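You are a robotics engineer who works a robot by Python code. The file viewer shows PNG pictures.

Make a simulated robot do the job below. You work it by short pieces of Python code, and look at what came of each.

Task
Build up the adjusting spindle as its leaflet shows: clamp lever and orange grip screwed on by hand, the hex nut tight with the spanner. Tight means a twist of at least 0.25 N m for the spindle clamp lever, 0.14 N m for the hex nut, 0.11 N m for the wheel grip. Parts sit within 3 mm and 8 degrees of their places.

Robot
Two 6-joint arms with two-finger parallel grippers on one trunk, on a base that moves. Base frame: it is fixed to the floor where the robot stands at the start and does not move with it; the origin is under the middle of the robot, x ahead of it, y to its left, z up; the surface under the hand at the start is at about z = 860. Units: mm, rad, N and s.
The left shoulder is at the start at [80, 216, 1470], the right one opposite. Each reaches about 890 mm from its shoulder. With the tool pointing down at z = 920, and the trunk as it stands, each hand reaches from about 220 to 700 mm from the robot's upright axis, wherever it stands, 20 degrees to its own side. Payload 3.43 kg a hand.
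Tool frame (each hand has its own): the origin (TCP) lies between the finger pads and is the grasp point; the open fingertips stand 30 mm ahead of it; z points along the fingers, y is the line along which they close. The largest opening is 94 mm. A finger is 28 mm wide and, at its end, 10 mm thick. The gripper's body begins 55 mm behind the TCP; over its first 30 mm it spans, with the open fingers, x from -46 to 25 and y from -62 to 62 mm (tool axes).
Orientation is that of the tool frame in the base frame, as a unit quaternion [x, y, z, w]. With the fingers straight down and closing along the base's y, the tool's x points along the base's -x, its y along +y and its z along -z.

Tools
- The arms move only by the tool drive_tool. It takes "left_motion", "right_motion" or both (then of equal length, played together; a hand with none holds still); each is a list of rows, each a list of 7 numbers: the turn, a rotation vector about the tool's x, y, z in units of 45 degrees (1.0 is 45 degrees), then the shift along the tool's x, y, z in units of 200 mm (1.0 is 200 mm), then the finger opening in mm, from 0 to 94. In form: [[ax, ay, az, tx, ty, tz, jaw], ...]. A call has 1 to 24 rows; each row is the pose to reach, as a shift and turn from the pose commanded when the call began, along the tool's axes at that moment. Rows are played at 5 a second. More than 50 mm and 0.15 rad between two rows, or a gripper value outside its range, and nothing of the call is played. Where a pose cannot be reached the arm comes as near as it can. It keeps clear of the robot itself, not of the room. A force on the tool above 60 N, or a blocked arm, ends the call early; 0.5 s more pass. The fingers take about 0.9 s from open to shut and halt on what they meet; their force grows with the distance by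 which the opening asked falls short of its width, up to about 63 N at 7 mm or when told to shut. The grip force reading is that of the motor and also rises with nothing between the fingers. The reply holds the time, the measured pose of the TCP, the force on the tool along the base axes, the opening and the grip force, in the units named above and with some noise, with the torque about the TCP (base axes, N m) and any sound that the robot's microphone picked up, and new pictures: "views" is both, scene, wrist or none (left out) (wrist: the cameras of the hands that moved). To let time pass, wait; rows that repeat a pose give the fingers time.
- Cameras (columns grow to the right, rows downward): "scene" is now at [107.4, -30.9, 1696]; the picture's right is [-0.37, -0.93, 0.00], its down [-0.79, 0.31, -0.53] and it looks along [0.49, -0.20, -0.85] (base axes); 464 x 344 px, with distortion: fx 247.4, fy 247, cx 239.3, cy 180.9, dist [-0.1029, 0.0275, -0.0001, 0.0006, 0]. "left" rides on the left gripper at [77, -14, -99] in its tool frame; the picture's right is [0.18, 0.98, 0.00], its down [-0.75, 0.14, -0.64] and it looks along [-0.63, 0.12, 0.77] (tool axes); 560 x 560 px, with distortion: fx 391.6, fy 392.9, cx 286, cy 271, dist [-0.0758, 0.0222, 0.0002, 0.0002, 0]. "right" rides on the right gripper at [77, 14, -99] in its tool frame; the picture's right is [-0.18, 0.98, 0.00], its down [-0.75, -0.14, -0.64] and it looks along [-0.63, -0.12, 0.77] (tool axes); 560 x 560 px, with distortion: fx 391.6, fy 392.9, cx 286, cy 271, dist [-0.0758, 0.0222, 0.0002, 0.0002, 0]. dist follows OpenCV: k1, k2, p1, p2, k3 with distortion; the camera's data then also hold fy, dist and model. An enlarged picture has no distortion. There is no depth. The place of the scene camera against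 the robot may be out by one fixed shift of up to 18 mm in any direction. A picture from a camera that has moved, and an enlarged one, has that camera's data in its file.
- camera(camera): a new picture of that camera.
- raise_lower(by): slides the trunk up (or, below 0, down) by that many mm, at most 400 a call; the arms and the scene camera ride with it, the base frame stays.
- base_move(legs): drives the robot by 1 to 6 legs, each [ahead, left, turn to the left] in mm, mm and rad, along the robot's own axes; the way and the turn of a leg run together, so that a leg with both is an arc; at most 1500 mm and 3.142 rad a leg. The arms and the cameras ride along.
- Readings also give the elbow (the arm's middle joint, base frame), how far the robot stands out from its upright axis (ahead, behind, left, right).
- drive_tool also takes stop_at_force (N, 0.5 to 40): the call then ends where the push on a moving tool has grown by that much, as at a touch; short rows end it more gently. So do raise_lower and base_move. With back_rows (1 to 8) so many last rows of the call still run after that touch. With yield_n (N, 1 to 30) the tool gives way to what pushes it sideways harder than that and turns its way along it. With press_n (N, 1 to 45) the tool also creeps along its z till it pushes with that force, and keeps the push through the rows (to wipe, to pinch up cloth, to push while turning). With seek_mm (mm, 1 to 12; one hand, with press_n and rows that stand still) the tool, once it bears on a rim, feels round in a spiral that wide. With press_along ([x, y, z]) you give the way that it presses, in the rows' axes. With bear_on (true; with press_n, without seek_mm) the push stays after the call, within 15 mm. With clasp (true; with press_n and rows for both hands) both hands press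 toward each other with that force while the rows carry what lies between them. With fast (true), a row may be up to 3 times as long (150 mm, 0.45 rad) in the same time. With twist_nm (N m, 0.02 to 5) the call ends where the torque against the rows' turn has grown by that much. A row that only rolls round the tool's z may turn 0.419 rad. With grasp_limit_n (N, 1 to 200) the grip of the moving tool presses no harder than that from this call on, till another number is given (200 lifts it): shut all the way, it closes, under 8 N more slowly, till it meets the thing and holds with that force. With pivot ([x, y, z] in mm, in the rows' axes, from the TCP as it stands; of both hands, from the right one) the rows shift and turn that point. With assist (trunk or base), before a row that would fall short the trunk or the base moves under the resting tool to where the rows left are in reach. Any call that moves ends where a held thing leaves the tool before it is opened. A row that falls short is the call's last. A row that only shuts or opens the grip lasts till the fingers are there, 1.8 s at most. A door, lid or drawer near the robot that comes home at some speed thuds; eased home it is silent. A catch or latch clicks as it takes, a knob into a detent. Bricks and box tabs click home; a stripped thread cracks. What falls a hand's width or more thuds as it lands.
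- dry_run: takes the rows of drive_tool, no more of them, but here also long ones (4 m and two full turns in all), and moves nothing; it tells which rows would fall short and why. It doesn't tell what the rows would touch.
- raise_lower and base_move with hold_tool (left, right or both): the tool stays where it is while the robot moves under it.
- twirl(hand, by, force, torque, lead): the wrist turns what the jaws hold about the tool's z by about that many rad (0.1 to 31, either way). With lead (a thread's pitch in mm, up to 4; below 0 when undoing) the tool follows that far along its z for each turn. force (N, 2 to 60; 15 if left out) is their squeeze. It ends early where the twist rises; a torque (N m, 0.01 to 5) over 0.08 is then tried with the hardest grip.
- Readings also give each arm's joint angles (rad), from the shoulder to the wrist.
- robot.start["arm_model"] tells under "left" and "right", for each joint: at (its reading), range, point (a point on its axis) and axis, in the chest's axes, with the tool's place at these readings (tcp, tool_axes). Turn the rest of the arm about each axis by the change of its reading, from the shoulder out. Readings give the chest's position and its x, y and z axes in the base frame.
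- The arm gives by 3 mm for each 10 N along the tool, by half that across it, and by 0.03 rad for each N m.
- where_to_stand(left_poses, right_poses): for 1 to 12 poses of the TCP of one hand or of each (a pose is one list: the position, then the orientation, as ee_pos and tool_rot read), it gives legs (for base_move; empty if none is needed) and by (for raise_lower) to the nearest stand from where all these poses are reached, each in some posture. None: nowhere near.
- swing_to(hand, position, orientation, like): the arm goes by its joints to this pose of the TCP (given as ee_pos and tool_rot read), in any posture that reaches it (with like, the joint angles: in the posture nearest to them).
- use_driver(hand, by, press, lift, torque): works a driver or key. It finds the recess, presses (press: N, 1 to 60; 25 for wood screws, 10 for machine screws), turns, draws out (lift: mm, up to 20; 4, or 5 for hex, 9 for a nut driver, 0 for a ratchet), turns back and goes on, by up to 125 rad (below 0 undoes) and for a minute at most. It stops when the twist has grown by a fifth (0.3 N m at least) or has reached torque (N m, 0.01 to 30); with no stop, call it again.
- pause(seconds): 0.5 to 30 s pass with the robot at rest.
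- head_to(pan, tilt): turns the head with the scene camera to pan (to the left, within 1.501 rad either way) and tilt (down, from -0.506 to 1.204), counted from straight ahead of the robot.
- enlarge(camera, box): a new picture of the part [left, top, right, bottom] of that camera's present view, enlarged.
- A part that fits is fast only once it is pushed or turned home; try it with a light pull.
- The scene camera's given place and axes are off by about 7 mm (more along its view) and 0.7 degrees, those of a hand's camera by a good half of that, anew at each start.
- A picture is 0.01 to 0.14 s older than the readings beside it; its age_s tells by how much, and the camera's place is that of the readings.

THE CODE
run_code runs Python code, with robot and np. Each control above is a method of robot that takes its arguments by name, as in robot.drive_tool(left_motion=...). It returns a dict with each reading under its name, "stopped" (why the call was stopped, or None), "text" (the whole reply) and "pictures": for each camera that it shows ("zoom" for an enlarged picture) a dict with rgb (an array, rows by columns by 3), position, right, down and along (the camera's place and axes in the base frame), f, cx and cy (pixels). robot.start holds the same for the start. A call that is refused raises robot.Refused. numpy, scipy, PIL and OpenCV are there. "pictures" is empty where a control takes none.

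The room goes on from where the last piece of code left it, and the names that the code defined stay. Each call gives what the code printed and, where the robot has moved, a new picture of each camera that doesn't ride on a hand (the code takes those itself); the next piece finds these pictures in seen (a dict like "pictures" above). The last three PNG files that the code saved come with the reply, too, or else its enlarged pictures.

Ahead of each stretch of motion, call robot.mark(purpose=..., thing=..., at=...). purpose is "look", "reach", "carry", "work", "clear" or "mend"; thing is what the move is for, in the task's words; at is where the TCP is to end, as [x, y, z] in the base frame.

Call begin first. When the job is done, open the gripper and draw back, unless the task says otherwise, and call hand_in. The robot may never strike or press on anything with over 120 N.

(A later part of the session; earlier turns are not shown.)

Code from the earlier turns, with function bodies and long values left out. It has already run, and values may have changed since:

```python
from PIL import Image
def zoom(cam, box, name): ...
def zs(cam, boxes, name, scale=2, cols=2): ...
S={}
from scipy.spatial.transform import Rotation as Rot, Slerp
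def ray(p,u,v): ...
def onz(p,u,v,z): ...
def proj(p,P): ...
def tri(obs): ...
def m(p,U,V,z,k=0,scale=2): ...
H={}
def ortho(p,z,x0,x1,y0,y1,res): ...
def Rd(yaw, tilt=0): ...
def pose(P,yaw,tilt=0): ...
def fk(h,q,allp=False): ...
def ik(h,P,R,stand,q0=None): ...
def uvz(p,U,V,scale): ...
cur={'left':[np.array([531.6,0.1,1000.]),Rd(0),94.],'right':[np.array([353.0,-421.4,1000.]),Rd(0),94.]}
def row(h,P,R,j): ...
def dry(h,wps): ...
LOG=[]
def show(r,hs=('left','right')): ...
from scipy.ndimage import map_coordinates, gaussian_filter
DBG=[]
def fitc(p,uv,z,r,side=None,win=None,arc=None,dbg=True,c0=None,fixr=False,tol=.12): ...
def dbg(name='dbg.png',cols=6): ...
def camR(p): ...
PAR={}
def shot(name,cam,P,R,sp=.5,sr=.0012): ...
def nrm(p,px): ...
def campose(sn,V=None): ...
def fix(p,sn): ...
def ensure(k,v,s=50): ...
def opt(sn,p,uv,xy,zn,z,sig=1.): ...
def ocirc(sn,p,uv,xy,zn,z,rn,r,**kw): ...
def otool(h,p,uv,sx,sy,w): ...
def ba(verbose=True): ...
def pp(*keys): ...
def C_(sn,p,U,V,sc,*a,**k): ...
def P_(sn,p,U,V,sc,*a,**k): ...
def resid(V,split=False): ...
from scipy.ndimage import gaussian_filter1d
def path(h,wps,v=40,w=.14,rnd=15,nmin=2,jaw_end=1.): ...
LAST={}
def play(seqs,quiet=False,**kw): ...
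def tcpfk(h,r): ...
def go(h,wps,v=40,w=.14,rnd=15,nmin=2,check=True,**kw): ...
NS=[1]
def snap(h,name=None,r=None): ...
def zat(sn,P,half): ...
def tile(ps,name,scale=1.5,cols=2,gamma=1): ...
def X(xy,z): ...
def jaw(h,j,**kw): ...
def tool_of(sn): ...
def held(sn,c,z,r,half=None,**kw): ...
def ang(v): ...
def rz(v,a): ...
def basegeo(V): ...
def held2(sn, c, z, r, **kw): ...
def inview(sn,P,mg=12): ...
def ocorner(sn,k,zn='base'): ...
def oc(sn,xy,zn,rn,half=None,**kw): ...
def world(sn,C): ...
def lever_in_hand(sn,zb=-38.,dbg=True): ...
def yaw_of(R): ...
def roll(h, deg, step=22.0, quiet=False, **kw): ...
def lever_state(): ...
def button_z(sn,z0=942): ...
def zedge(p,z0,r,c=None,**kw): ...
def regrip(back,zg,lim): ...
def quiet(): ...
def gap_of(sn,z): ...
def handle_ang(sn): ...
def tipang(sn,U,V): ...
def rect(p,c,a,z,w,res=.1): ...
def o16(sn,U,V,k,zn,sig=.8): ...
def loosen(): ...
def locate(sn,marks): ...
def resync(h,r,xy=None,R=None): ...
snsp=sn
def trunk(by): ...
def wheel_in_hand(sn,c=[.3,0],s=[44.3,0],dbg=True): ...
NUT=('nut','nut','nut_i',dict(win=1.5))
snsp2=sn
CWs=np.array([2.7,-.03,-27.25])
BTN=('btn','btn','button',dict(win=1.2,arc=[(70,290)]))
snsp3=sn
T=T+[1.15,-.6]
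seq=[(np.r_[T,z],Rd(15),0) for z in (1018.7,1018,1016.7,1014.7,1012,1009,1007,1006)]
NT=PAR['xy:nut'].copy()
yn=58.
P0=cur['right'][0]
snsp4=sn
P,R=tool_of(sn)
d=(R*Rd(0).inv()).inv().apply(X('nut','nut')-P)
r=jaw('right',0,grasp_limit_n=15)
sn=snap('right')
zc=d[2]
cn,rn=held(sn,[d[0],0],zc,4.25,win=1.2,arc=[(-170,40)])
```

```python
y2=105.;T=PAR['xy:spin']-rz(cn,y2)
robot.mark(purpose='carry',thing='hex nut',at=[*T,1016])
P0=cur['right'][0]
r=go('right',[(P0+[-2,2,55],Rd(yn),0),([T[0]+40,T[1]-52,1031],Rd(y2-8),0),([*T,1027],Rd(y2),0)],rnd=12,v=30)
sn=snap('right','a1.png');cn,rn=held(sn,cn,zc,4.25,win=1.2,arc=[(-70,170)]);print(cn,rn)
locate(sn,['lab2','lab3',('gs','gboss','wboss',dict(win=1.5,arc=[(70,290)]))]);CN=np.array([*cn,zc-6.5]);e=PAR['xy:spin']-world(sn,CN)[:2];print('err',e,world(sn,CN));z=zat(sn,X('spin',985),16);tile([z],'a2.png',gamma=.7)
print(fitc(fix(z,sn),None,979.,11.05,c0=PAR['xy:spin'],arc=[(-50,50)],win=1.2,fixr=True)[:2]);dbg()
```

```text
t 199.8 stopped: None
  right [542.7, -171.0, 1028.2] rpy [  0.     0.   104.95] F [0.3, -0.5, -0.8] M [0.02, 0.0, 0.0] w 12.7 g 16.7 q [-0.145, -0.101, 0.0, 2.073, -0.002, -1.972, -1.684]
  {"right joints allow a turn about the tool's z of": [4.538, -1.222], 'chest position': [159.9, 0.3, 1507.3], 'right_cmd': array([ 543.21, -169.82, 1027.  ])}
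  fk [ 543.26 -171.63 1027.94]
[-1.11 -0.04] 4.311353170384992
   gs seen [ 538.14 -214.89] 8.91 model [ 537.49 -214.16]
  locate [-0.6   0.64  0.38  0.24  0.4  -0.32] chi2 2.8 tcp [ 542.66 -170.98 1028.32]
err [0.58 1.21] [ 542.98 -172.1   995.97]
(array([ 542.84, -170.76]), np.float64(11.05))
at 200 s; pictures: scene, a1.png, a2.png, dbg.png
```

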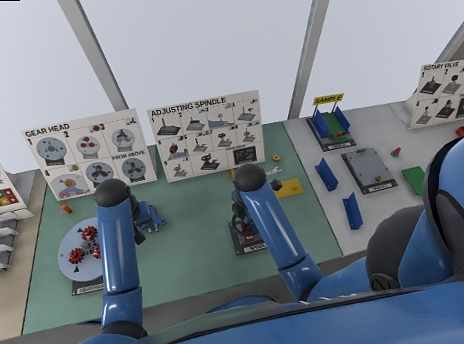

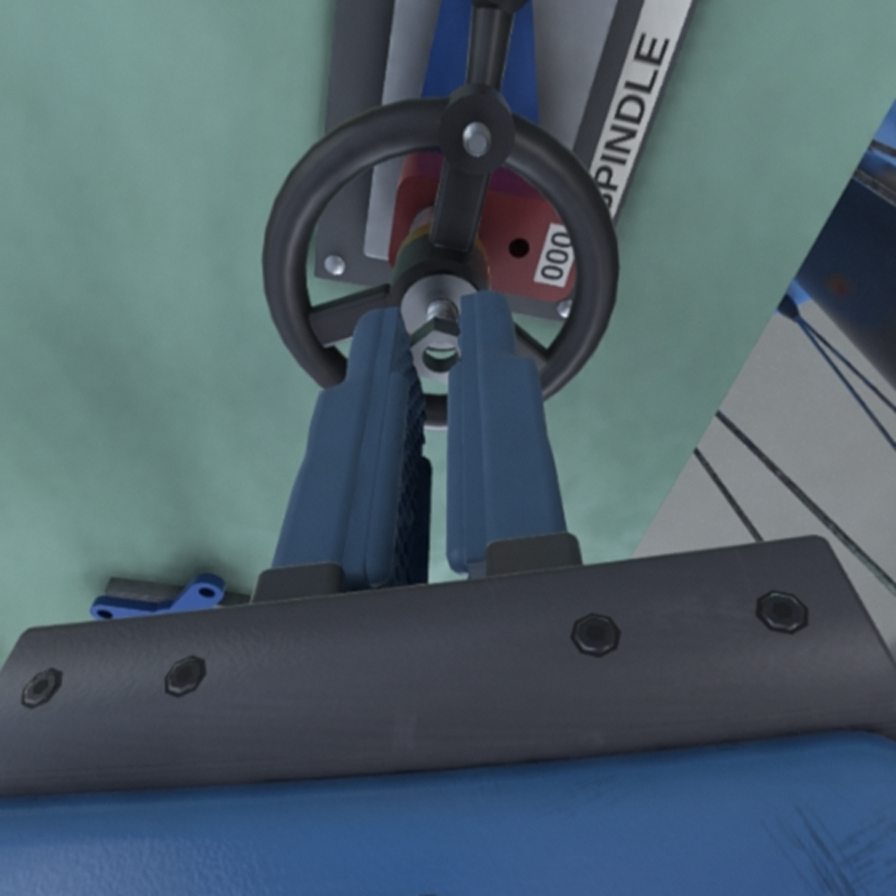

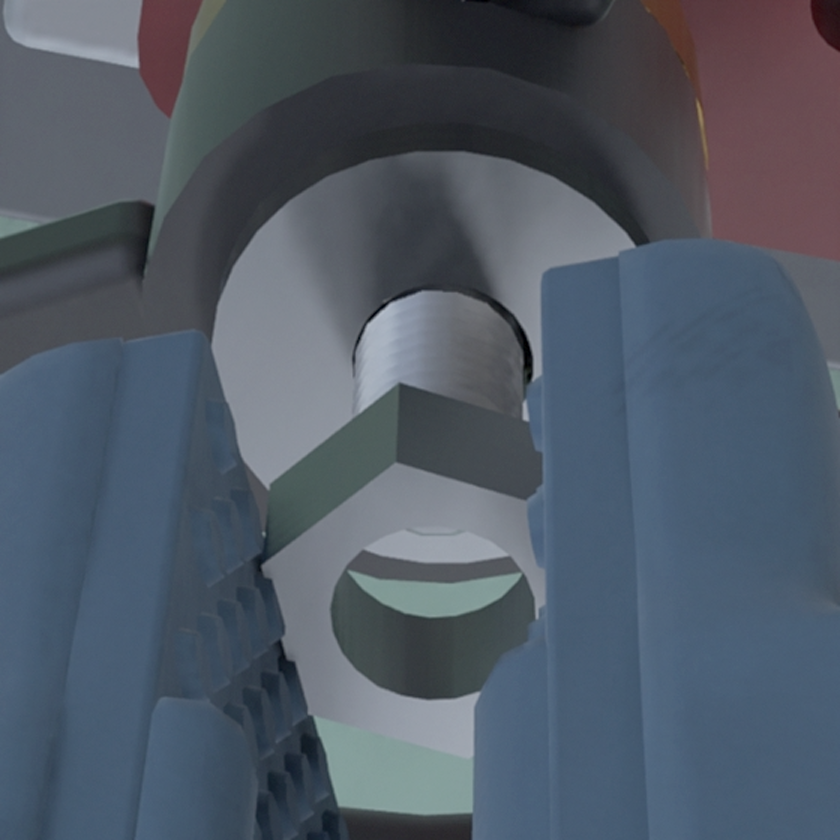

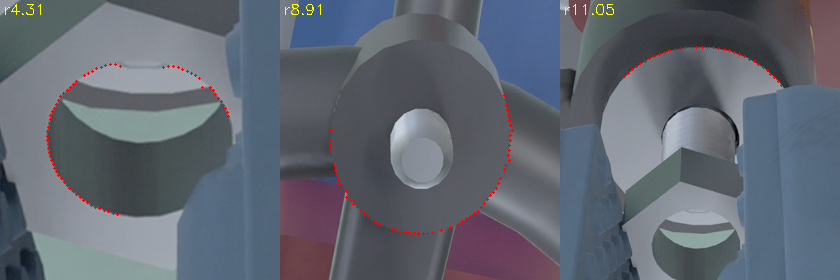

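```python
T=cur['right'][0][:2]+[.45,1.2]
seq=[(np.r_[T,z],Rd(y2),0) for z in (1025.5,1023,1021,1019.5,1018,1016.5,1015,1013.5,1012)]
r=play({'right':seq},stop_at_force=3)
GB=('gs','gboss','wboss',dict(win=1.5,arc=[(70,290)]))
sn=snap('right');c2,rn=held(sn,cn,zc,4.25,win=1.2,arc=[(-70,170)]);print(c2,rn)
locate(sn,[GB]);e=PAR['xy:spin']-world(sn,CN)[:2];print('err',e,world(sn,CN));z=zat(sn,X('spin',985),16);tile([z],'a2.png',gamma=.7);DBG.clear()
```

```text
(pose estimate reset to the reading; aim was [ 543.66 -168.62 1012.  ] )
t 201.5 stopped: stopped in row 6 (right hand): the force on the tool changed by as much as was asked; the commanded pose now lies on the row's line, as far along as the tool got
  right [543.8, -168.4, 1020.4] rpy [  0.07  -0.09 104.95] F [-1.3, -0.4, 0.1] M [0.0, 0.04, -0.01] w 12.7 g 16.6 q [-0.15, -0.105, 0.0, 2.049, -0.002, -1.946, -1.679]
  {"right joints allow a turn about the tool's z of": [4.538, -1.222], 'chest position': [159.8, 0.2, 1507.3], 'stopped in row 6 (right hand)': "the force on the tool changed by as much as was asked; the commanded pose now lies on the row's line, as far along as the tool got", 'right_cmd': array([ 543.66, -168.62, 1012.  ])}
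  fk [ 543.56 -170.03 1019.32]
[-1.13 -0.03] 4.300840727218486
   gs seen [ 537.82 -215.45] 8.91 model [ 537.49 -214.16]
  locate [-0.28  1.16  0.51  0.38  0.19 -0.22] chi2 4.9 tcp [ 543.28 -168.87 1019.83]
err [ 0.02 -0.89] [ 543.54 -170.    987.48]
at 202 s; pictures: scene, a2.png
```

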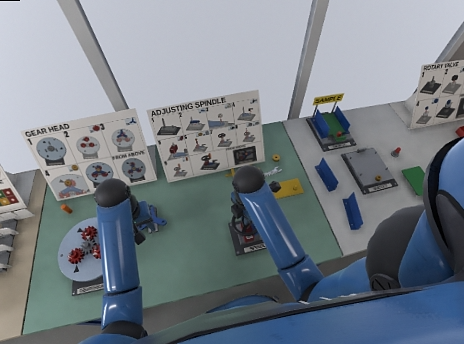

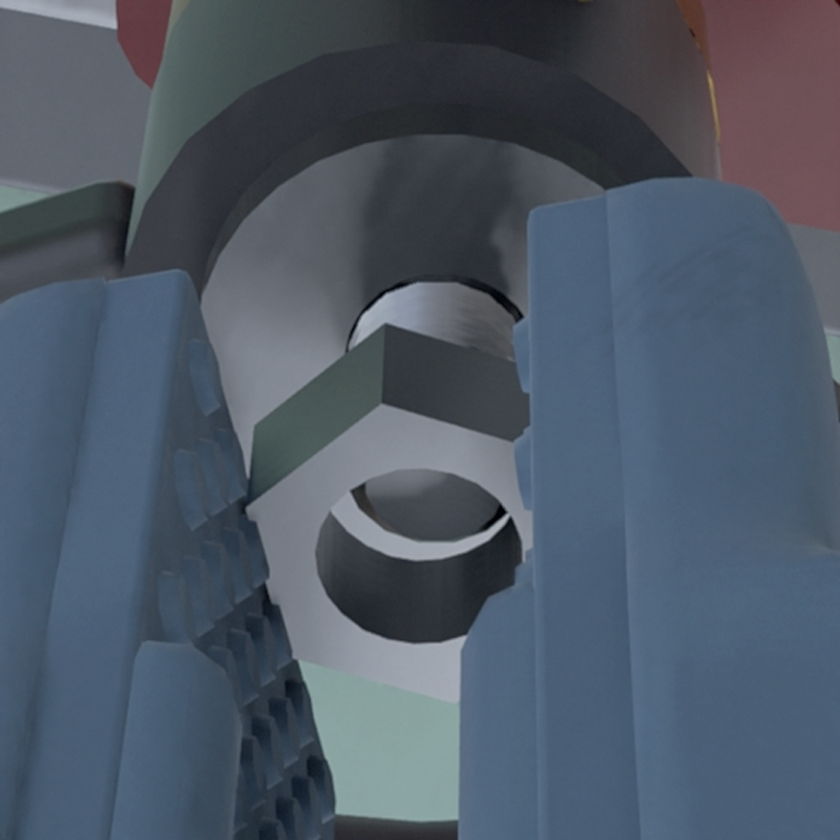

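```python
resync('right',r,R=Rd(y2))
T=T+[-.3,-.85]
seq=[(np.r_[T,z],Rd(y2),0) for z in (1019,1018,1016.5,1015,1013.5,1012)]
r=play({'right':seq},stop_at_force=3)
sn=snap('right');c2,rn=held(sn,cn,zc,4.25,win=1.2,arc=[(-70,170)]);print(c2,rn)
locate(sn,[GB]);e=PAR['xy:spin']-world(sn,CN)[:2];print('err',e,world(sn,CN));z=zat(sn,X('spin',985),16);tile([z],'a2.png',gamma=.7);DBG.clear()
```

```text
(pose estimate reset to the reading; aim was [ 543.36 -169.47 1012.  ] )
t 203.2 stopped: stopped in row 6 (right hand): the force on the tool changed by as much as was asked; the commanded pose now lies on the row's line, as far along as the tool got
  right [541.8, -170.4, 1015.3] rpy [  0.23  -0.11 104.95] F [-2.0, 0.8, 0.0] M [0.03, 0.04, 0.01] w 12.6 g 16.2 q [-0.147, -0.108, 0.0, 2.039, 0.0, -1.932, -1.681]
  {"right joints allow a turn about the tool's z of": [4.538, -1.222], 'chest position': [157.9, -0.5, 1507.2], 'stopped in row 6 (right hand)': "the force on the tool changed by as much as was asked; the commanded pose now lies on the row's line, as far along as the tool got", 'right_cmd': array([ 543.36, -169.47, 1012.  ])}
  fk [ 543.78 -170.55 1015.3 ]
[-1.27 -0.56] 3.809727836374769
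   gs seen [ 538.66 -215.41] 8.9 model [ 537.49 -214.16]
  locate [-1.07  1.11  0.56  0.29  0.56 -0.6 ] chi2 7.8 tcp [ 542.71 -169.44 1015.86]
err [ 0.58 -0.39] [ 542.98 -170.5   983.51]
at 203 s; pictures: scene, a2.png
```

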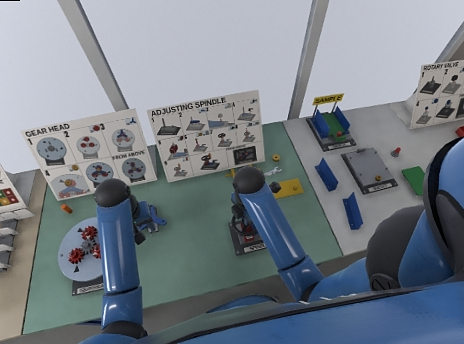

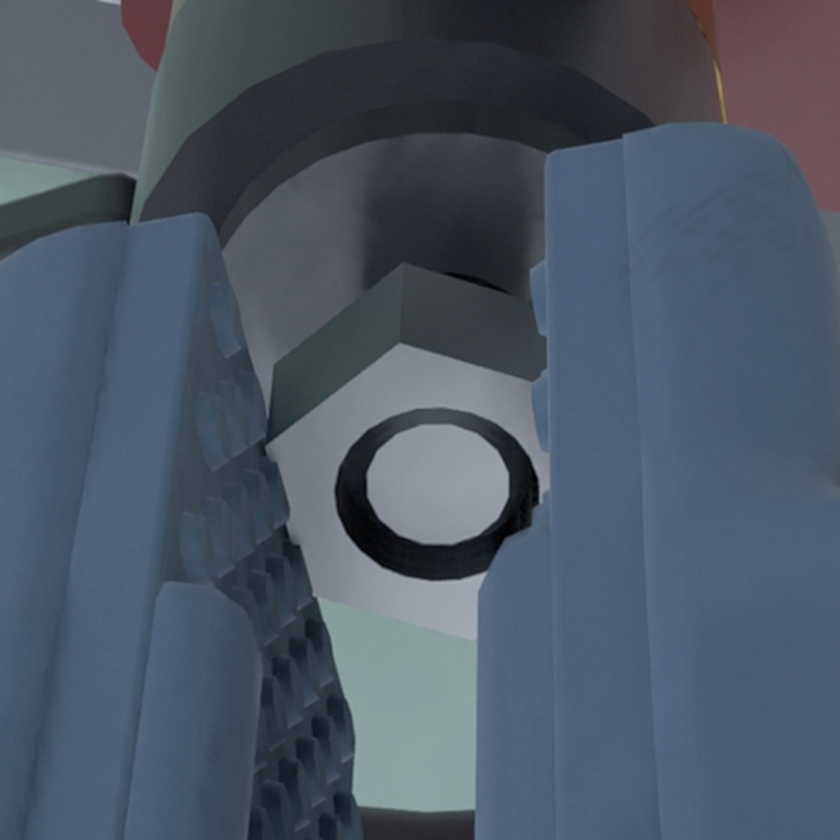

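```python
resync('right',r,R=Rd(y2))
robot.mark(purpose='work',thing='hex nut',at=[*PAR['xy:spin'],1011])
r=roll('right',262,step=20,pivot=[1.1,0,0],press_n=3,twist_nm=.1)
turned=262
AX=cur['right'][0][:2]+cur['right'][1].apply([1.1,0,0])[:2]+[-.2,0];print(AX)
def nut_top(sn,z0):
    # height of the nut's top from its bore against the spindle tip
    z=zat(sn,X('spin',987),12);p=fix(z,sn);O=p['position'];zt_=PAR['z:spintop'][0]
    ct,rt,_=fitc(p,None,zt_,2.98,c0=PAR['xy:spin'],win=1.,arc=[(90,270)]);return z,ct,rt
assert not r['stopped']
r=jaw('right',24)
sn=snap('right');z1=zat(sn,X('spin',985),16)
def back(deg,xy,z):
    d=cur['right'][1].inv().apply(np.r_[xy,z]-cur['right'][0])
    if np.linalg.norm(d)>.5: play({'right':[(np.r_[xy,z],cur['right'][1]*Rot.from_euler('z',-8,degrees=True),24)]});deg-=8
    roll('right',-deg,step=23.5)
with quiet(): back(300,AX,cur['right'][0][2]-.5);r=jaw('right',0,grasp_limit_n=10)
show(r,('right',))
r=roll('right',300,step=21,press_n=2,twist_nm=.1);turned+=300
sn=snap('right');z2=zat(sn,X('spin',985),16);tile([z1,z2],'a2.png',gamma=.7)
```

```text
t 206.8 stopped: None
  right [542.2, -170.8, 1013.7] rpy [  -0.31    0.18 -157.04] F [-2.7, 0.5, 3.2] M [0.0, 0.07, 0.0] w 12.7 g 16.0 q [-0.14, -0.112, 0.0, 2.039, 0.005, -1.927, 2.883]
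  {"right joints allow a turn about the tool's z of": [0.0, -5.76], 'chest position': [157.7, -0.4, 1507.2]}
  fk [ 543.08 -171.84 1014.07]
[ 543.45 -170.53]
t 207.8 stopped: None
  right [542.6, -170.8, 1013.4] rpy [  -0.36   -0.04 -157.16] F [0.3, 0.4, -0.3] M [0.02, 0.0, -0.03] w 24.4 g 0.0 q [-0.14, -0.112, 0.0, 2.039, 0.005, -1.927, 2.887]
  {'left_mean force': [-0.12, 0.39, -0.12], 'right_mean force': [-0.25, -0.16, 0.96], "right joints allow a turn about the tool's z of": [0.0, -5.76], 'chest position': [159.7, -0.1, 1508.1], 'right_cmd': array([ 542.63, -170.96, 1013.57])}
  fk [ 543.08 -171.84 1014.07]
t 213.0 stopped: None
  right [542.7, -171.6, 1013.0] rpy [ -0.07  -0.15 143.02] F [-0.4, -0.2, -0.4] M [-0.02, 0.03, 0.0] w 12.4 g 7.8 q [-0.143, -0.108, 0.0, 2.03, 0.002, -1.925, -2.351]
  {'left_mean force': [-0.1, -0.08, -0.19], 'right_mean force': [-0.11, -0.11, 0.04], "right joints allow a turn about the tool's z of": [5.236, -0.524], 'chest position': [158.3, 0.2, 1506.2], 'right_cmd': array([ 543.45, -170.53, 1013.07])}
t 216.9 stopped: None
  right [545.1, -170.7, 1011.0] rpy [  -0.07    0.25 -157.27] F [-1.5, 0.2, 3.1] M [0.01, 0.06, 0.0] w 12.4 g 7.9 q [-0.143, -0.112, 0.0, 2.03, 0.003, -1.913, 2.89]
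  {"right joints allow a turn about the tool's z of": [0.0, -5.76], 'chest position': [158.2, 0.5, 1506.3]}
  fk [ 544.68 -171.06 1011.27]
at 217 s; pictures: scene, a2.png
```

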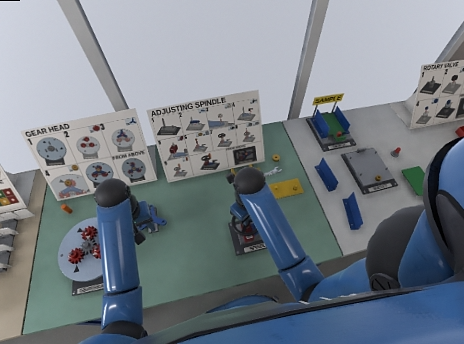

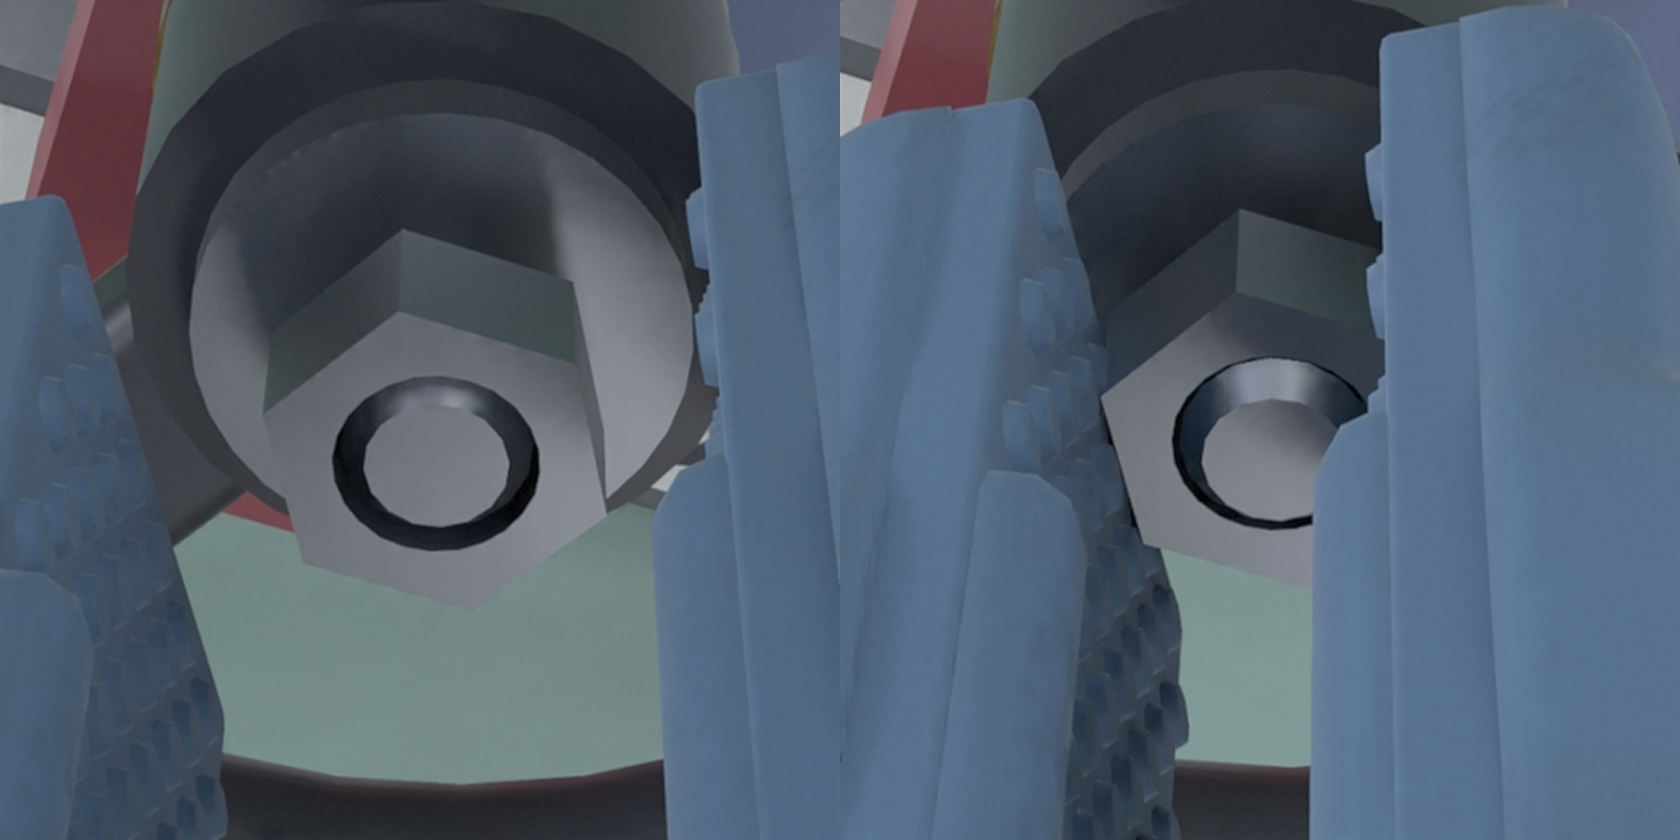

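```python
with quiet():
    jaw('right',24);back(300,AX,1012.);r=jaw('right',0,grasp_limit_n=8)
r=roll('right',300,step=21,twist_nm=.09);turned+=300
with quiet(): r=jaw('right',24)
sn=snap('right');z1=zat(sn,X('spin',985),16)
if not LOG[-2]['stopped']:
    with quiet(): back(300,AX,1011.6);r=jaw('right',0,grasp_limit_n=6)
    show(r,('right',));sn=snap('right');z2=zat(sn,X('spin',985),16)
tile([z1,z2],'a2.png',gamma=.7)
```

```text
t 226.2 stopped: None
  right [544.6, -170.0, 1011.2] rpy [   0.02    0.11 -157.16] F [-0.3, 2.4, -0.3] M [0.05, -0.07, 0.0] w 12.5 g 10.9 q [-0.145, -0.112, 0.0, 2.028, 0.002, -1.916, 2.89]
  {"right joints allow a turn about the tool's z of": [0.0, -5.76], 'chest position': [159.4, 0.1, 1507.9]}
  fk [ 543.75 -170.77 1010.65]
t 231.5 stopped: None
  right [544.3, -171.3, 1012.7] rpy [ -0.11  -0.04 142.91] F [-0.4, -0.1, 1.4] M [-0.05, 0.03, -0.01] w 12.8 g 11.9 q [-0.143, -0.11, 0.0, 2.032, 0.002, -1.92, -2.351]
  {'left_mean force': [0.2, 0.09, -0.13], 'right_mean force': [0.03, -0.53, 0.26], "right joints allow a turn about the tool's z of": [5.236, -0.524], 'chest position': [158.6, -0.7, 1508.0], 'right_cmd': array([ 543.45, -170.53, 1012.  ])}
at 231 s; pictures: scene, a2.png
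```

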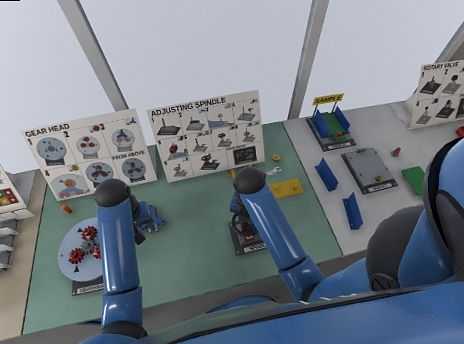

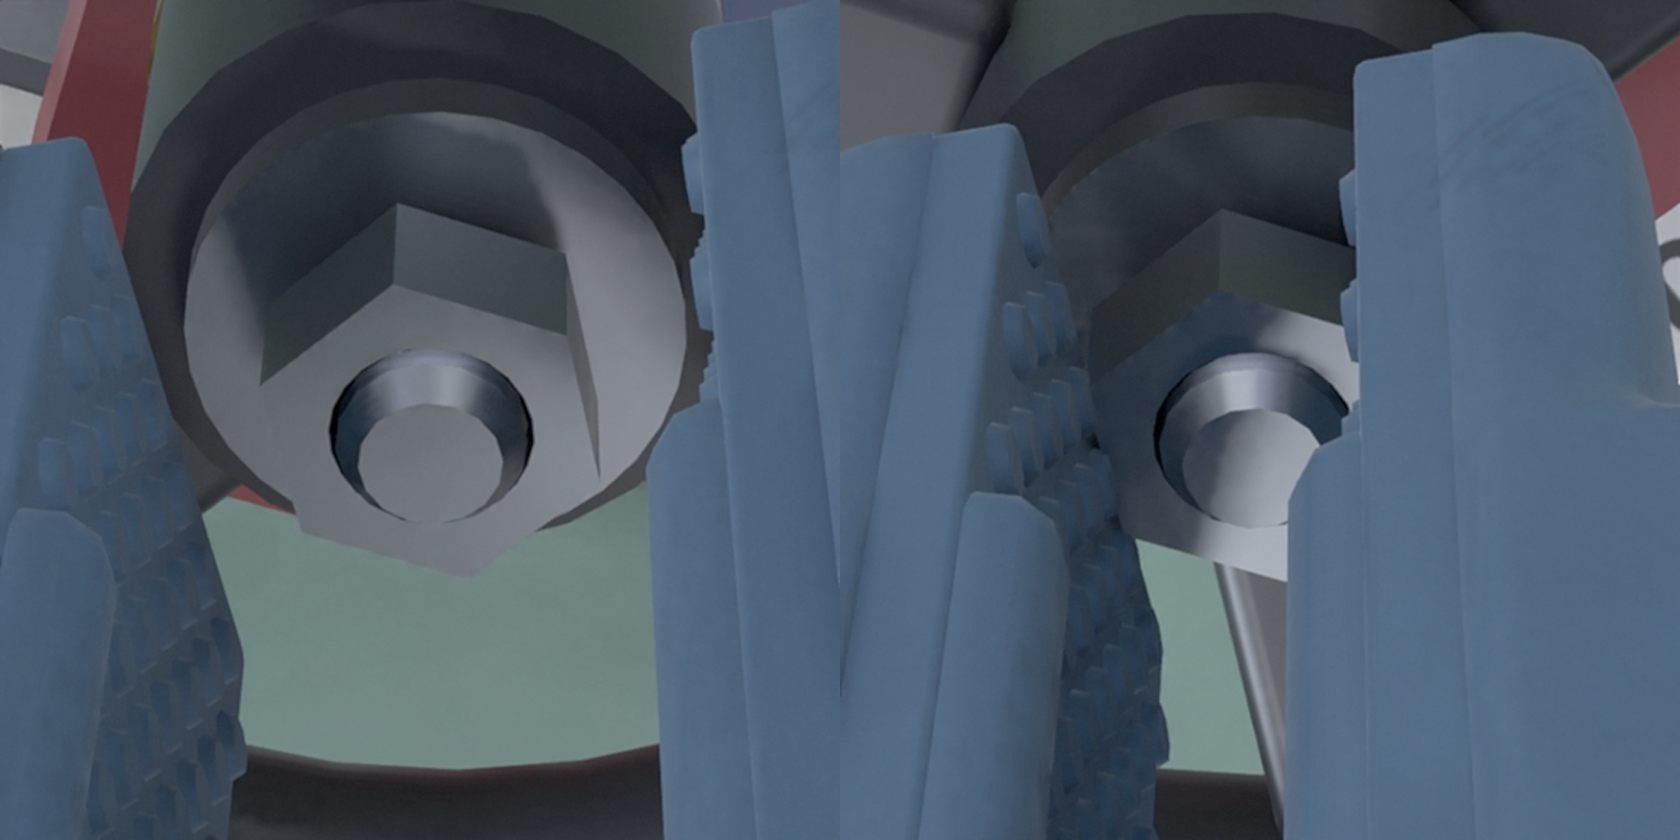

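```python
snA='r%d'%(NS[0]-1);p=fix(z1,snA);O=p['position'];zt_=PAR['z:spintop'][0]
ct,rt,_=fitc(p,None,zt_,2.98,c0=PAR['xy:spin'],win=1.,arc=[(-120,120)]);print(ct,rt,zt_)
def z_on_axis(p,c,z0,ax):
    O=p['position'];d=np.r_[c,z0]-O;t=(ax-O[:2])@d[:2]/(d[:2]@d[:2]);return (O+t*d)
cb_,rb_,_=fitc(p,None,986.5,4.25,c0=ct,win=.5,arc=[(-140,-50),(50,140)]);print('nut top',z_on_axis(p,cb_,986.5,ct),rb_)
cw_,rw_,_=fitc(p,None,978.8,11.05,c0=ct,win=.7,arc=[(-120,120)]);print('washer top',z_on_axis(p,cw_,978.8,ct),rw_)
cs=[m(p,*c,986.5,scale=1.5)[:2] for c in [(395,284),(568,335),(601,485),(472,578),(298,530),(260,386)]];print('hex',z_on_axis(p,np.mean(cs,0),986.5,ct),[round(np.linalg.norm(c-np.mean(cs,0)),2) for c in cs])
top=m(p,395,284,986.5,scale=1.5);print('nut height',986.5-z_on_axis(p,m(p,398,203,980,scale=1.5)[:2],980,top[:2])[2]);dbg()
```

```text
[ 544.31 -171.02] 3.0013534486928877 988.8598508538875
nut top [ 544.31 -171.01  986.74] 4.307020434430021
washer top [ 544.31 -171.02  978.9 ] 11.019661187117789
hex [ 544.32 -171.07  986.7 ] [np.float64(7.52), np.float64(7.55), np.float64(7.59), np.float64(7.59), np.float64(7.64), np.float64(7.58)]
nut height 6.565270774753344
at 231 s; pictures: dbg.png
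```

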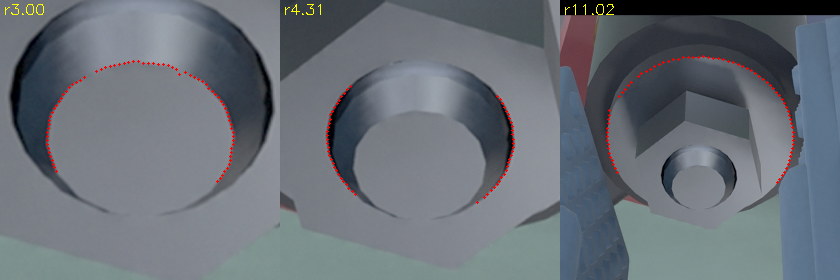

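```python
r=roll('right',304,step=16,twist_nm=.08);turned+=304
robot.mark(purpose='clear',thing='hex nut',at=[560,-185,1030])
r=jaw('right',26)
sn=snap('right');z1=zat(sn,X('spin',985),16);tile([z1],'a2.png',gamma=.7)
def nut_state(sn,z,z0):
    p=fix(z,sn);ct,rt,_=fitc(p,None,zt_,2.98,c0=PAR['xy:spin'],win=1.2,arc=[(-120,120)])
    im=gaussian_filter(np.sqrt(z['rgb'].astype(float)+4),(1.2,1.2,0));g=np.sqrt((np.gradient(im,axis=0)**2+np.gradient(im,axis=1)**2).sum(2));g=np.minimum(g,np.percentile(g,97))
    def score(a,zz):
        C=[ct+rz([7.53,0],a+60*k) for k in range(7)];E=np.concatenate([np.linspace(C[k],C[k+1],20) for k in range(6)]);q=proj(p,np.c_[E,np.full(len(E),zz)])
        return map_coordinates(g,[q[:,1],q[:,0]],order=1).mean()
    best=max((score(a,zz),a,zz) for a in np.arange(0,60,1.) for zz in z0+np.arange(-.8,.8,.1))
    best=max((score(a,zz),a,zz) for a in best[1]+np.arange(-1,1,.1) for zz in best[2]+np.arange(-.1,.1,.02))
    print('nut corner angle',round(best[1],1),'tip over nut',round(zt_-best[2],2),'tip',ct,round(rt,2));return best[1],zt_-best[2]
nut_state(snA,{**p,'rgb':p['rgb']},986.7);na,_=nut_state(sn,z1,985.7)
# spanner
ob=[(snsp,H['sp4'],(1157,502),(1352,471)),(snsp2,H['sp7'],(1148,447),(1357,415)),(snsp3,H['sp8'],(350,379),(482,513)),(snsp4,H['sp9'],(299,354),(272,571))]
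JA,eA=tri([(fix(z,s),*uvz(z,*a,1.5)) for s,z,a,b in ob]);JB,eB=tri([(fix(z,s),*uvz(z,*b,1.5)) for s,z,a,b in ob]);print(JA,eA,JB,eB,np.linalg.norm(JA-JB))
RE,eR=tri([(fix(z,s),*uvz(z,*a,sc_)) for s,z,a,sc_ in [(snsp,H['sp3'],(436,419),1.5),(snsp2,H['sp6'],(515,446),1.5),('s0',S['spanner'],(1118,1201),2)]]);print(RE,eR)
JM=(JA+JB)/2;asp=ang(RE-JM);print(asp)
a=rect(fix(H['sp5'],snsp),JM[:2]+rz([70,0],asp),asp,865.5,95,.1)[650:1250];b=rect(fix(S['spanner'],'s0'),JM[:2]+rz([70,0],asp),asp,865.5,95,.1)[650:1250]
Image.fromarray(np.vstack([a,b])).save('a1.png');DBG.clear()
```

```text
t 236.2 stopped: None
  right [543.6, -170.9, 1010.5] rpy [  -0.3     0.28 -161.11] F [-0.7, 0.3, -0.1] M [-0.01, 0.05, -0.01] w 13.0 g 7.8 q [-0.141, -0.113, 0.0, 2.032, 0.005, -1.915, 2.955]
  {"right joints allow a turn about the tool's z of": [0.0, -5.934], 'chest position': [159.0, -0.7, 1507.9]}
  fk [ 544.07 -171.39 1011.59]
t 237.8 stopped: None
  right [543.1, -170.6, 1011.0] rpy [  -0.32    0.17 -161.11] F [-0.7, -0.7, 0.1] M [0.01, -0.03, 0.0] w 27.0 g 0.0 q [-0.143, -0.113, 0.0, 2.033, 0.005, -1.915, 2.957]
  {'left_mean force': [0.13, 0.01, 0.23], 'right_mean force': [-0.15, 0.18, -0.33], "right joints allow a turn about the tool's z of": [0.0, -5.934], 'chest position': [159.0, -0.6, 1507.9], 'right_cmd': array([ 543.45, -170.53, 1012.  ])}
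  fk [ 544.11 -170.76 1011.9 ]
nut corner angle 22.8 tip over nut 2.14 tip [ 544.31 -171.02] 3.0
nut corner angle 18.7 tip over nut 3.2 tip [ 544.43 -171.02] 2.99
[ 743.16 -402.13  866.82] [0.7, 0.61, 0.47, 0.82] [ 755.99 -397.89  866.78] [0.69, 0.63, 0.48, 0.79] 13.514390814779388
[ 740.74 -253.78  870.59] [0.15, 0.22, 0.1]
93.45825962329504
at 238 s; pictures: scene, a2.png, a1.png
```

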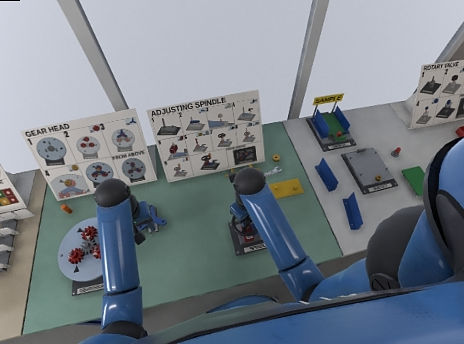

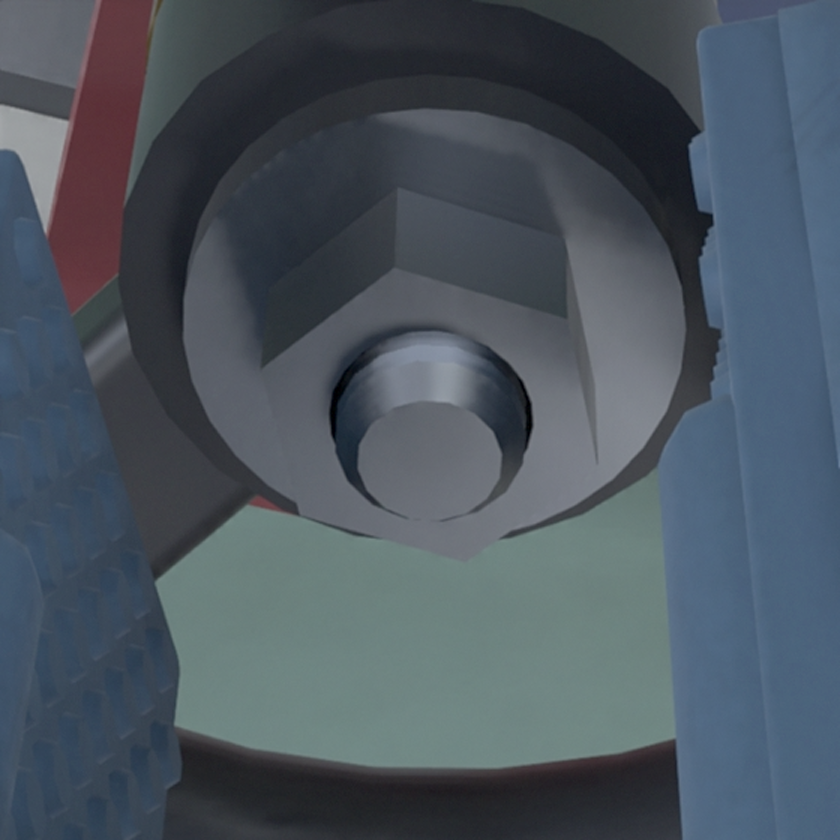

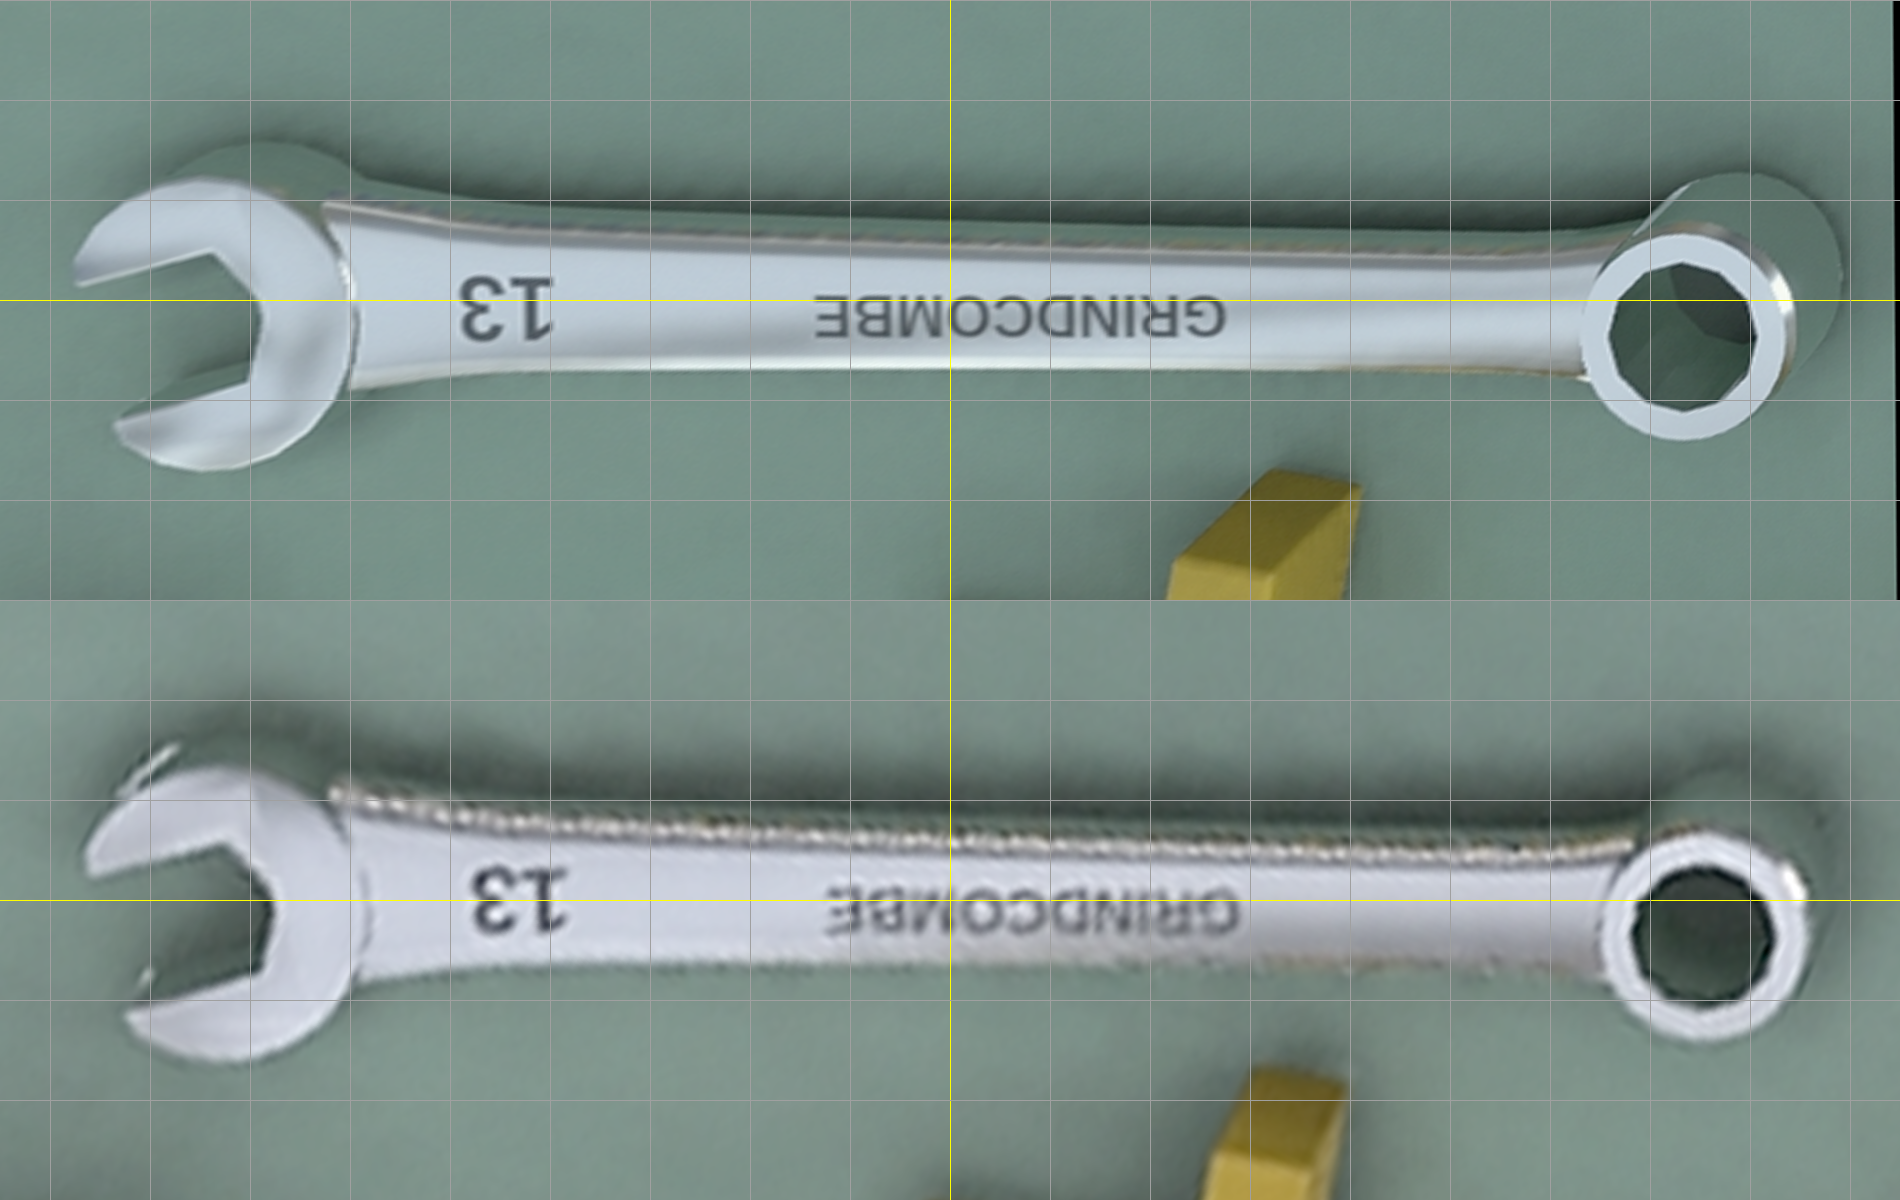

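```python
def pathy(h,y0,wps,v=35,w=8.3,rnd=8):
    P0,_,j0=cur[h];K=np.array([[*P0,y0,j0]]+[[*p,y,j] for p,y,j in wps],float)
    cost=lambda D:np.maximum(np.linalg.norm(np.diff(D[:,:3],axis=0),axis=1)/v,np.abs(np.diff(D[:,3]))/w)+1e-9
    s=np.r_[0,np.cumsum(cost(K))]*v;ss=np.linspace(0,s[-1],600);D=np.stack([np.interp(ss,s,K[:,k]) for k in range(5)],1)
    E=np.r_[2*D[0]-D[:0:-1],D,2*D[-1]-D[-2::-1]];D=gaussian_filter1d(E,min(rnd/s[-1]*600,140),axis=0)[599:1199];c=np.r_[0,np.cumsum(cost(D))]
    for n in range(2,200):
        sp=np.array([min(1,(i+.8)/2.2,(n-i-.5)/3) for i in range(n)])
        if sp.sum()>=c[-1]: break
    t=np.cumsum(sp)/sp.sum()*c[-1];Q=np.stack([np.interp(t,c,D[:,k]) for k in range(5)],1)
    return [(q[:3],Rd(q[3]),float(np.clip(q[4],0,94))) for q in Q]
def chk(h,s):
    k=np.unique(np.linspace(0,len(s)-1,min(24,len(s))).round().astype(int));t=robot.dry_run(**{h+'_motion':[row(h,*s[i]) for i in k]})['text']
    if 'every row' not in t: raise RuntimeError(t)
GP=JM[:2]+rz([44,-.3],asp);ysp=asp-.3;print(GP)
P0=cur['right'][0];y0=yaw_of(cur['right'][1])
s=pathy('right',y0,[(P0+[0,0,21],y0,28),([635,-255,1030],y0+105,28),([GP[0]-12,GP[1]+8,960],ysp-12,28),([*GP,918],ysp,28)],v=25,w=15.5,rnd=5);print(len(s));chk('right',s)
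print(ik('right',[*GP,890.5],Rd(ysp),(159.3,-.6,.0014,1507)))
robot.mark(purpose='reach',thing='spanner',at=[*GP,891])
r=play({'right':s},fast=True)
sn=snap('right','a1.png')
```

```text
[ 747.22 -356.07]
21
Traceback (most recent call last):
  File "code84", line 17, in <module>
    s=pathy('right',y0,[(P0+[0,0,21],y0,28),([635,-255,1030],y0+105,28),([GP[0]-12,GP[1]+8,960],ysp-12,28),([*GP,918],ysp,28)],v=25,w=15.5,rnd=5);print(len(s));chk('right',s)
                                                                                                                                                                ~~~^^^^^^^^^^^
  File "code84", line 14, in chk
    if 'every row' not in t: raise RuntimeError(t)
                             ^^^^^^^^^^^^^^^^^^^^^
RuntimeError: right hand would fall short: row 14, 15, 16, 17, 18, 19, 20, 21 (row 14: joint 6 at its end (1 is at the shoulder); short by 7.0 mm and 2.635 rad; another posture of the arm reaches the last pose; with assist the robot looks for a place from which the rows are in reach)
at 238 s; pictures: scene
```

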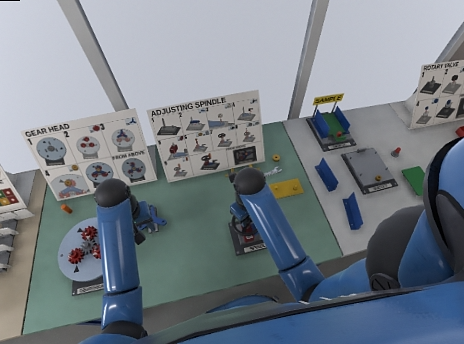

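```python
def rows(h,s):
    out=[];prev=np.zeros(3)
    for q in s:
        r_=np.array(row(h,*q));v=r_[:3];n=np.linalg.norm(v)
        if n>1e-6: v=min((v,v*(1-8/n)),key=lambda a:np.linalg.norm(a-prev))
        prev=v.copy();out.append([float(t) for t in np.r_[v,r_[3:]]])
    return out
def play(seqs,**kw):
    n=max(len(s) for s in seqs.values());seqs={h:s+[s[-1]]*(n-len(s)) for h,s in seqs.items()}
    for a in range(0,n,24):
        r=robot.drive_tool(**{h+'_motion':rows(h,s[a:a+24]) for h,s in seqs.items()},**kw);LAST['r']=r
        for h,s in seqs.items():
            P,R,j=s[a:a+24][-1];cur[h]=[np.array(P,float),R,j];r[h+'_cmd']=np.array(P,float);Pm=tcpfk(h,r)[0]
            if r['stopped'] or 'press_n' in kw or np.linalg.norm(Pm-P)>5:
                cur[h]=[Pm,Rot.from_quat(r[h+'_tool_rot']),j];print('  (pose estimate reset to the reading; aim was',np.array(P),')')
        if r['stopped']: break
    show(r,tuple(seqs))
    for h in seqs: print('  fk',tcpfk(h,r)[0])
    return r
def chk(h,s):
    k=np.unique(np.linspace(0,len(s)-1,min(24,len(s))).round().astype(int));R_=rows(h,s);t=robot.dry_run(**{h+'_motion':[R_[i] for i in k]})['text']
    if 'every row' not in t: raise RuntimeError(t)
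chk('right',s)
print(ik('right',[*GP,890.5],Rd(ysp),(159.3,-.6,.0014,1507)))
robot.mark(purpose='reach',thing='spanner',at=[*GP,891])
r=play({'right':s},fast=True)
sn=snap('right','a1.png')
```

```text
(array([ 0.27,  0.61,  0.  ,  0.64,  0.  , -1.25, -1.9 ]), np.float64(2.263953050723898e-12))
t 242.5 stopped: None
  right [747.2, -356.2, 917.0] rpy [-0.25 -0.07 93.16] F [0.2, -0.2, -0.6] M [0.0, 0.02, 0.02] w 27.0 g 0.1 q [0.271, 0.55, 0.0, 0.834, 0.002, -1.381, -1.894]
  {"right joints allow a turn about the tool's z of": [4.887, -1.047], 'chest position': [159.0, -0.6, 1507.9], 'right_cmd': array([ 747.22, -356.07,  918.  ])}
  fk [ 747.27 -355.95  917.37]
at 242 s; pictures: scene, a1.png
```

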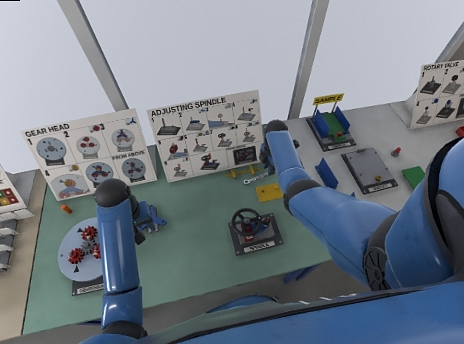

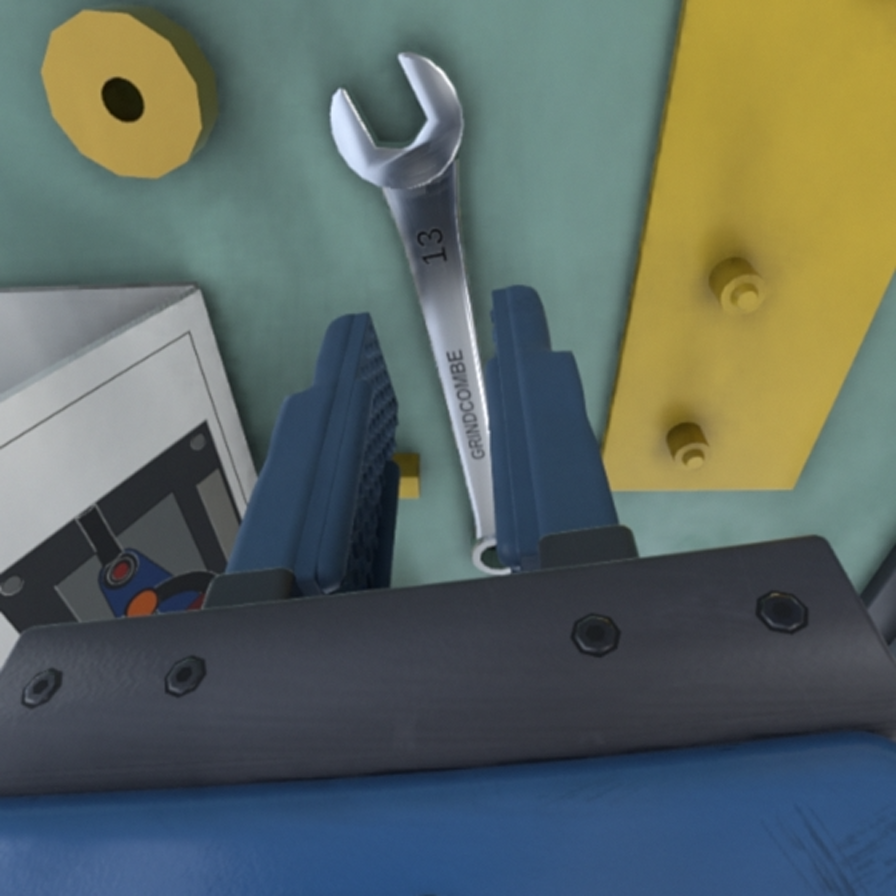

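```python
zj0=zat(sn,JM+[0,-5,0],22);snj0=sn
r=go('right',[([*GP,891],Rd(ysp),27)],v=12)
sn=snap('right');zj1=zat(sn,JM+[0,-5,0],22);snj1=sn
r=jaw('right',0,grasp_limit_n=55)
sn=snap('right');zj2=zat(sn,JM+[0,-5,0],22);snj2=sn
Image.fromarray(np.hstack([rect(fix(z,s),JM[:2],asp+15,866.8,20,.0625) for z,s in((zj0,snj0),(zj1,snj1),(zj2,snj2))])).save('a1.png');tile([zj0,zj2],'a2.png')
```

```text
t 243.8 stopped: None
  right [748.4, -355.6, 889.7] rpy [-0.25 -0.07 93.08] F [0.8, -1.1, 0.7] M [0.0, -0.03, 0.0] w 27.0 g 0.0 q [0.271, 0.611, 0.0, 0.635, 0.002, -1.243, -1.892]
  {"right joints allow a turn about the tool's z of": [4.887, -1.047], 'chest position': [159.1, -0.6, 1507.9], 'right_cmd': array([ 747.22, -356.07,  891.  ])}
  fk [ 748.46 -356.29  890.3 ]
t 244.8 stopped: None
  right [749.6, -355.5, 890.6] rpy [-0.17 -0.16 93.08] F [-0.3, 0.9, 0.0] M [-0.04, 0.0, -0.03] w 13.5 g 50.2 q [0.272, 0.614, 0.0, 0.628, 0.0, -1.241, -1.894]
  {'left_mean force': [0.03, 0.35, -0.04], 'right_mean force': [-0.18, 0.26, 0.97], "right joints allow a turn about the tool's z of": [4.887, -1.047], 'chest position': [158.9, -0.4, 1507.9], 'right_cmd': array([ 747.22, -356.07,  891.  ])}
  fk [ 748.09 -357.14  889.86]
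at 245 s; pictures: scene, a1.png, a2.png
```

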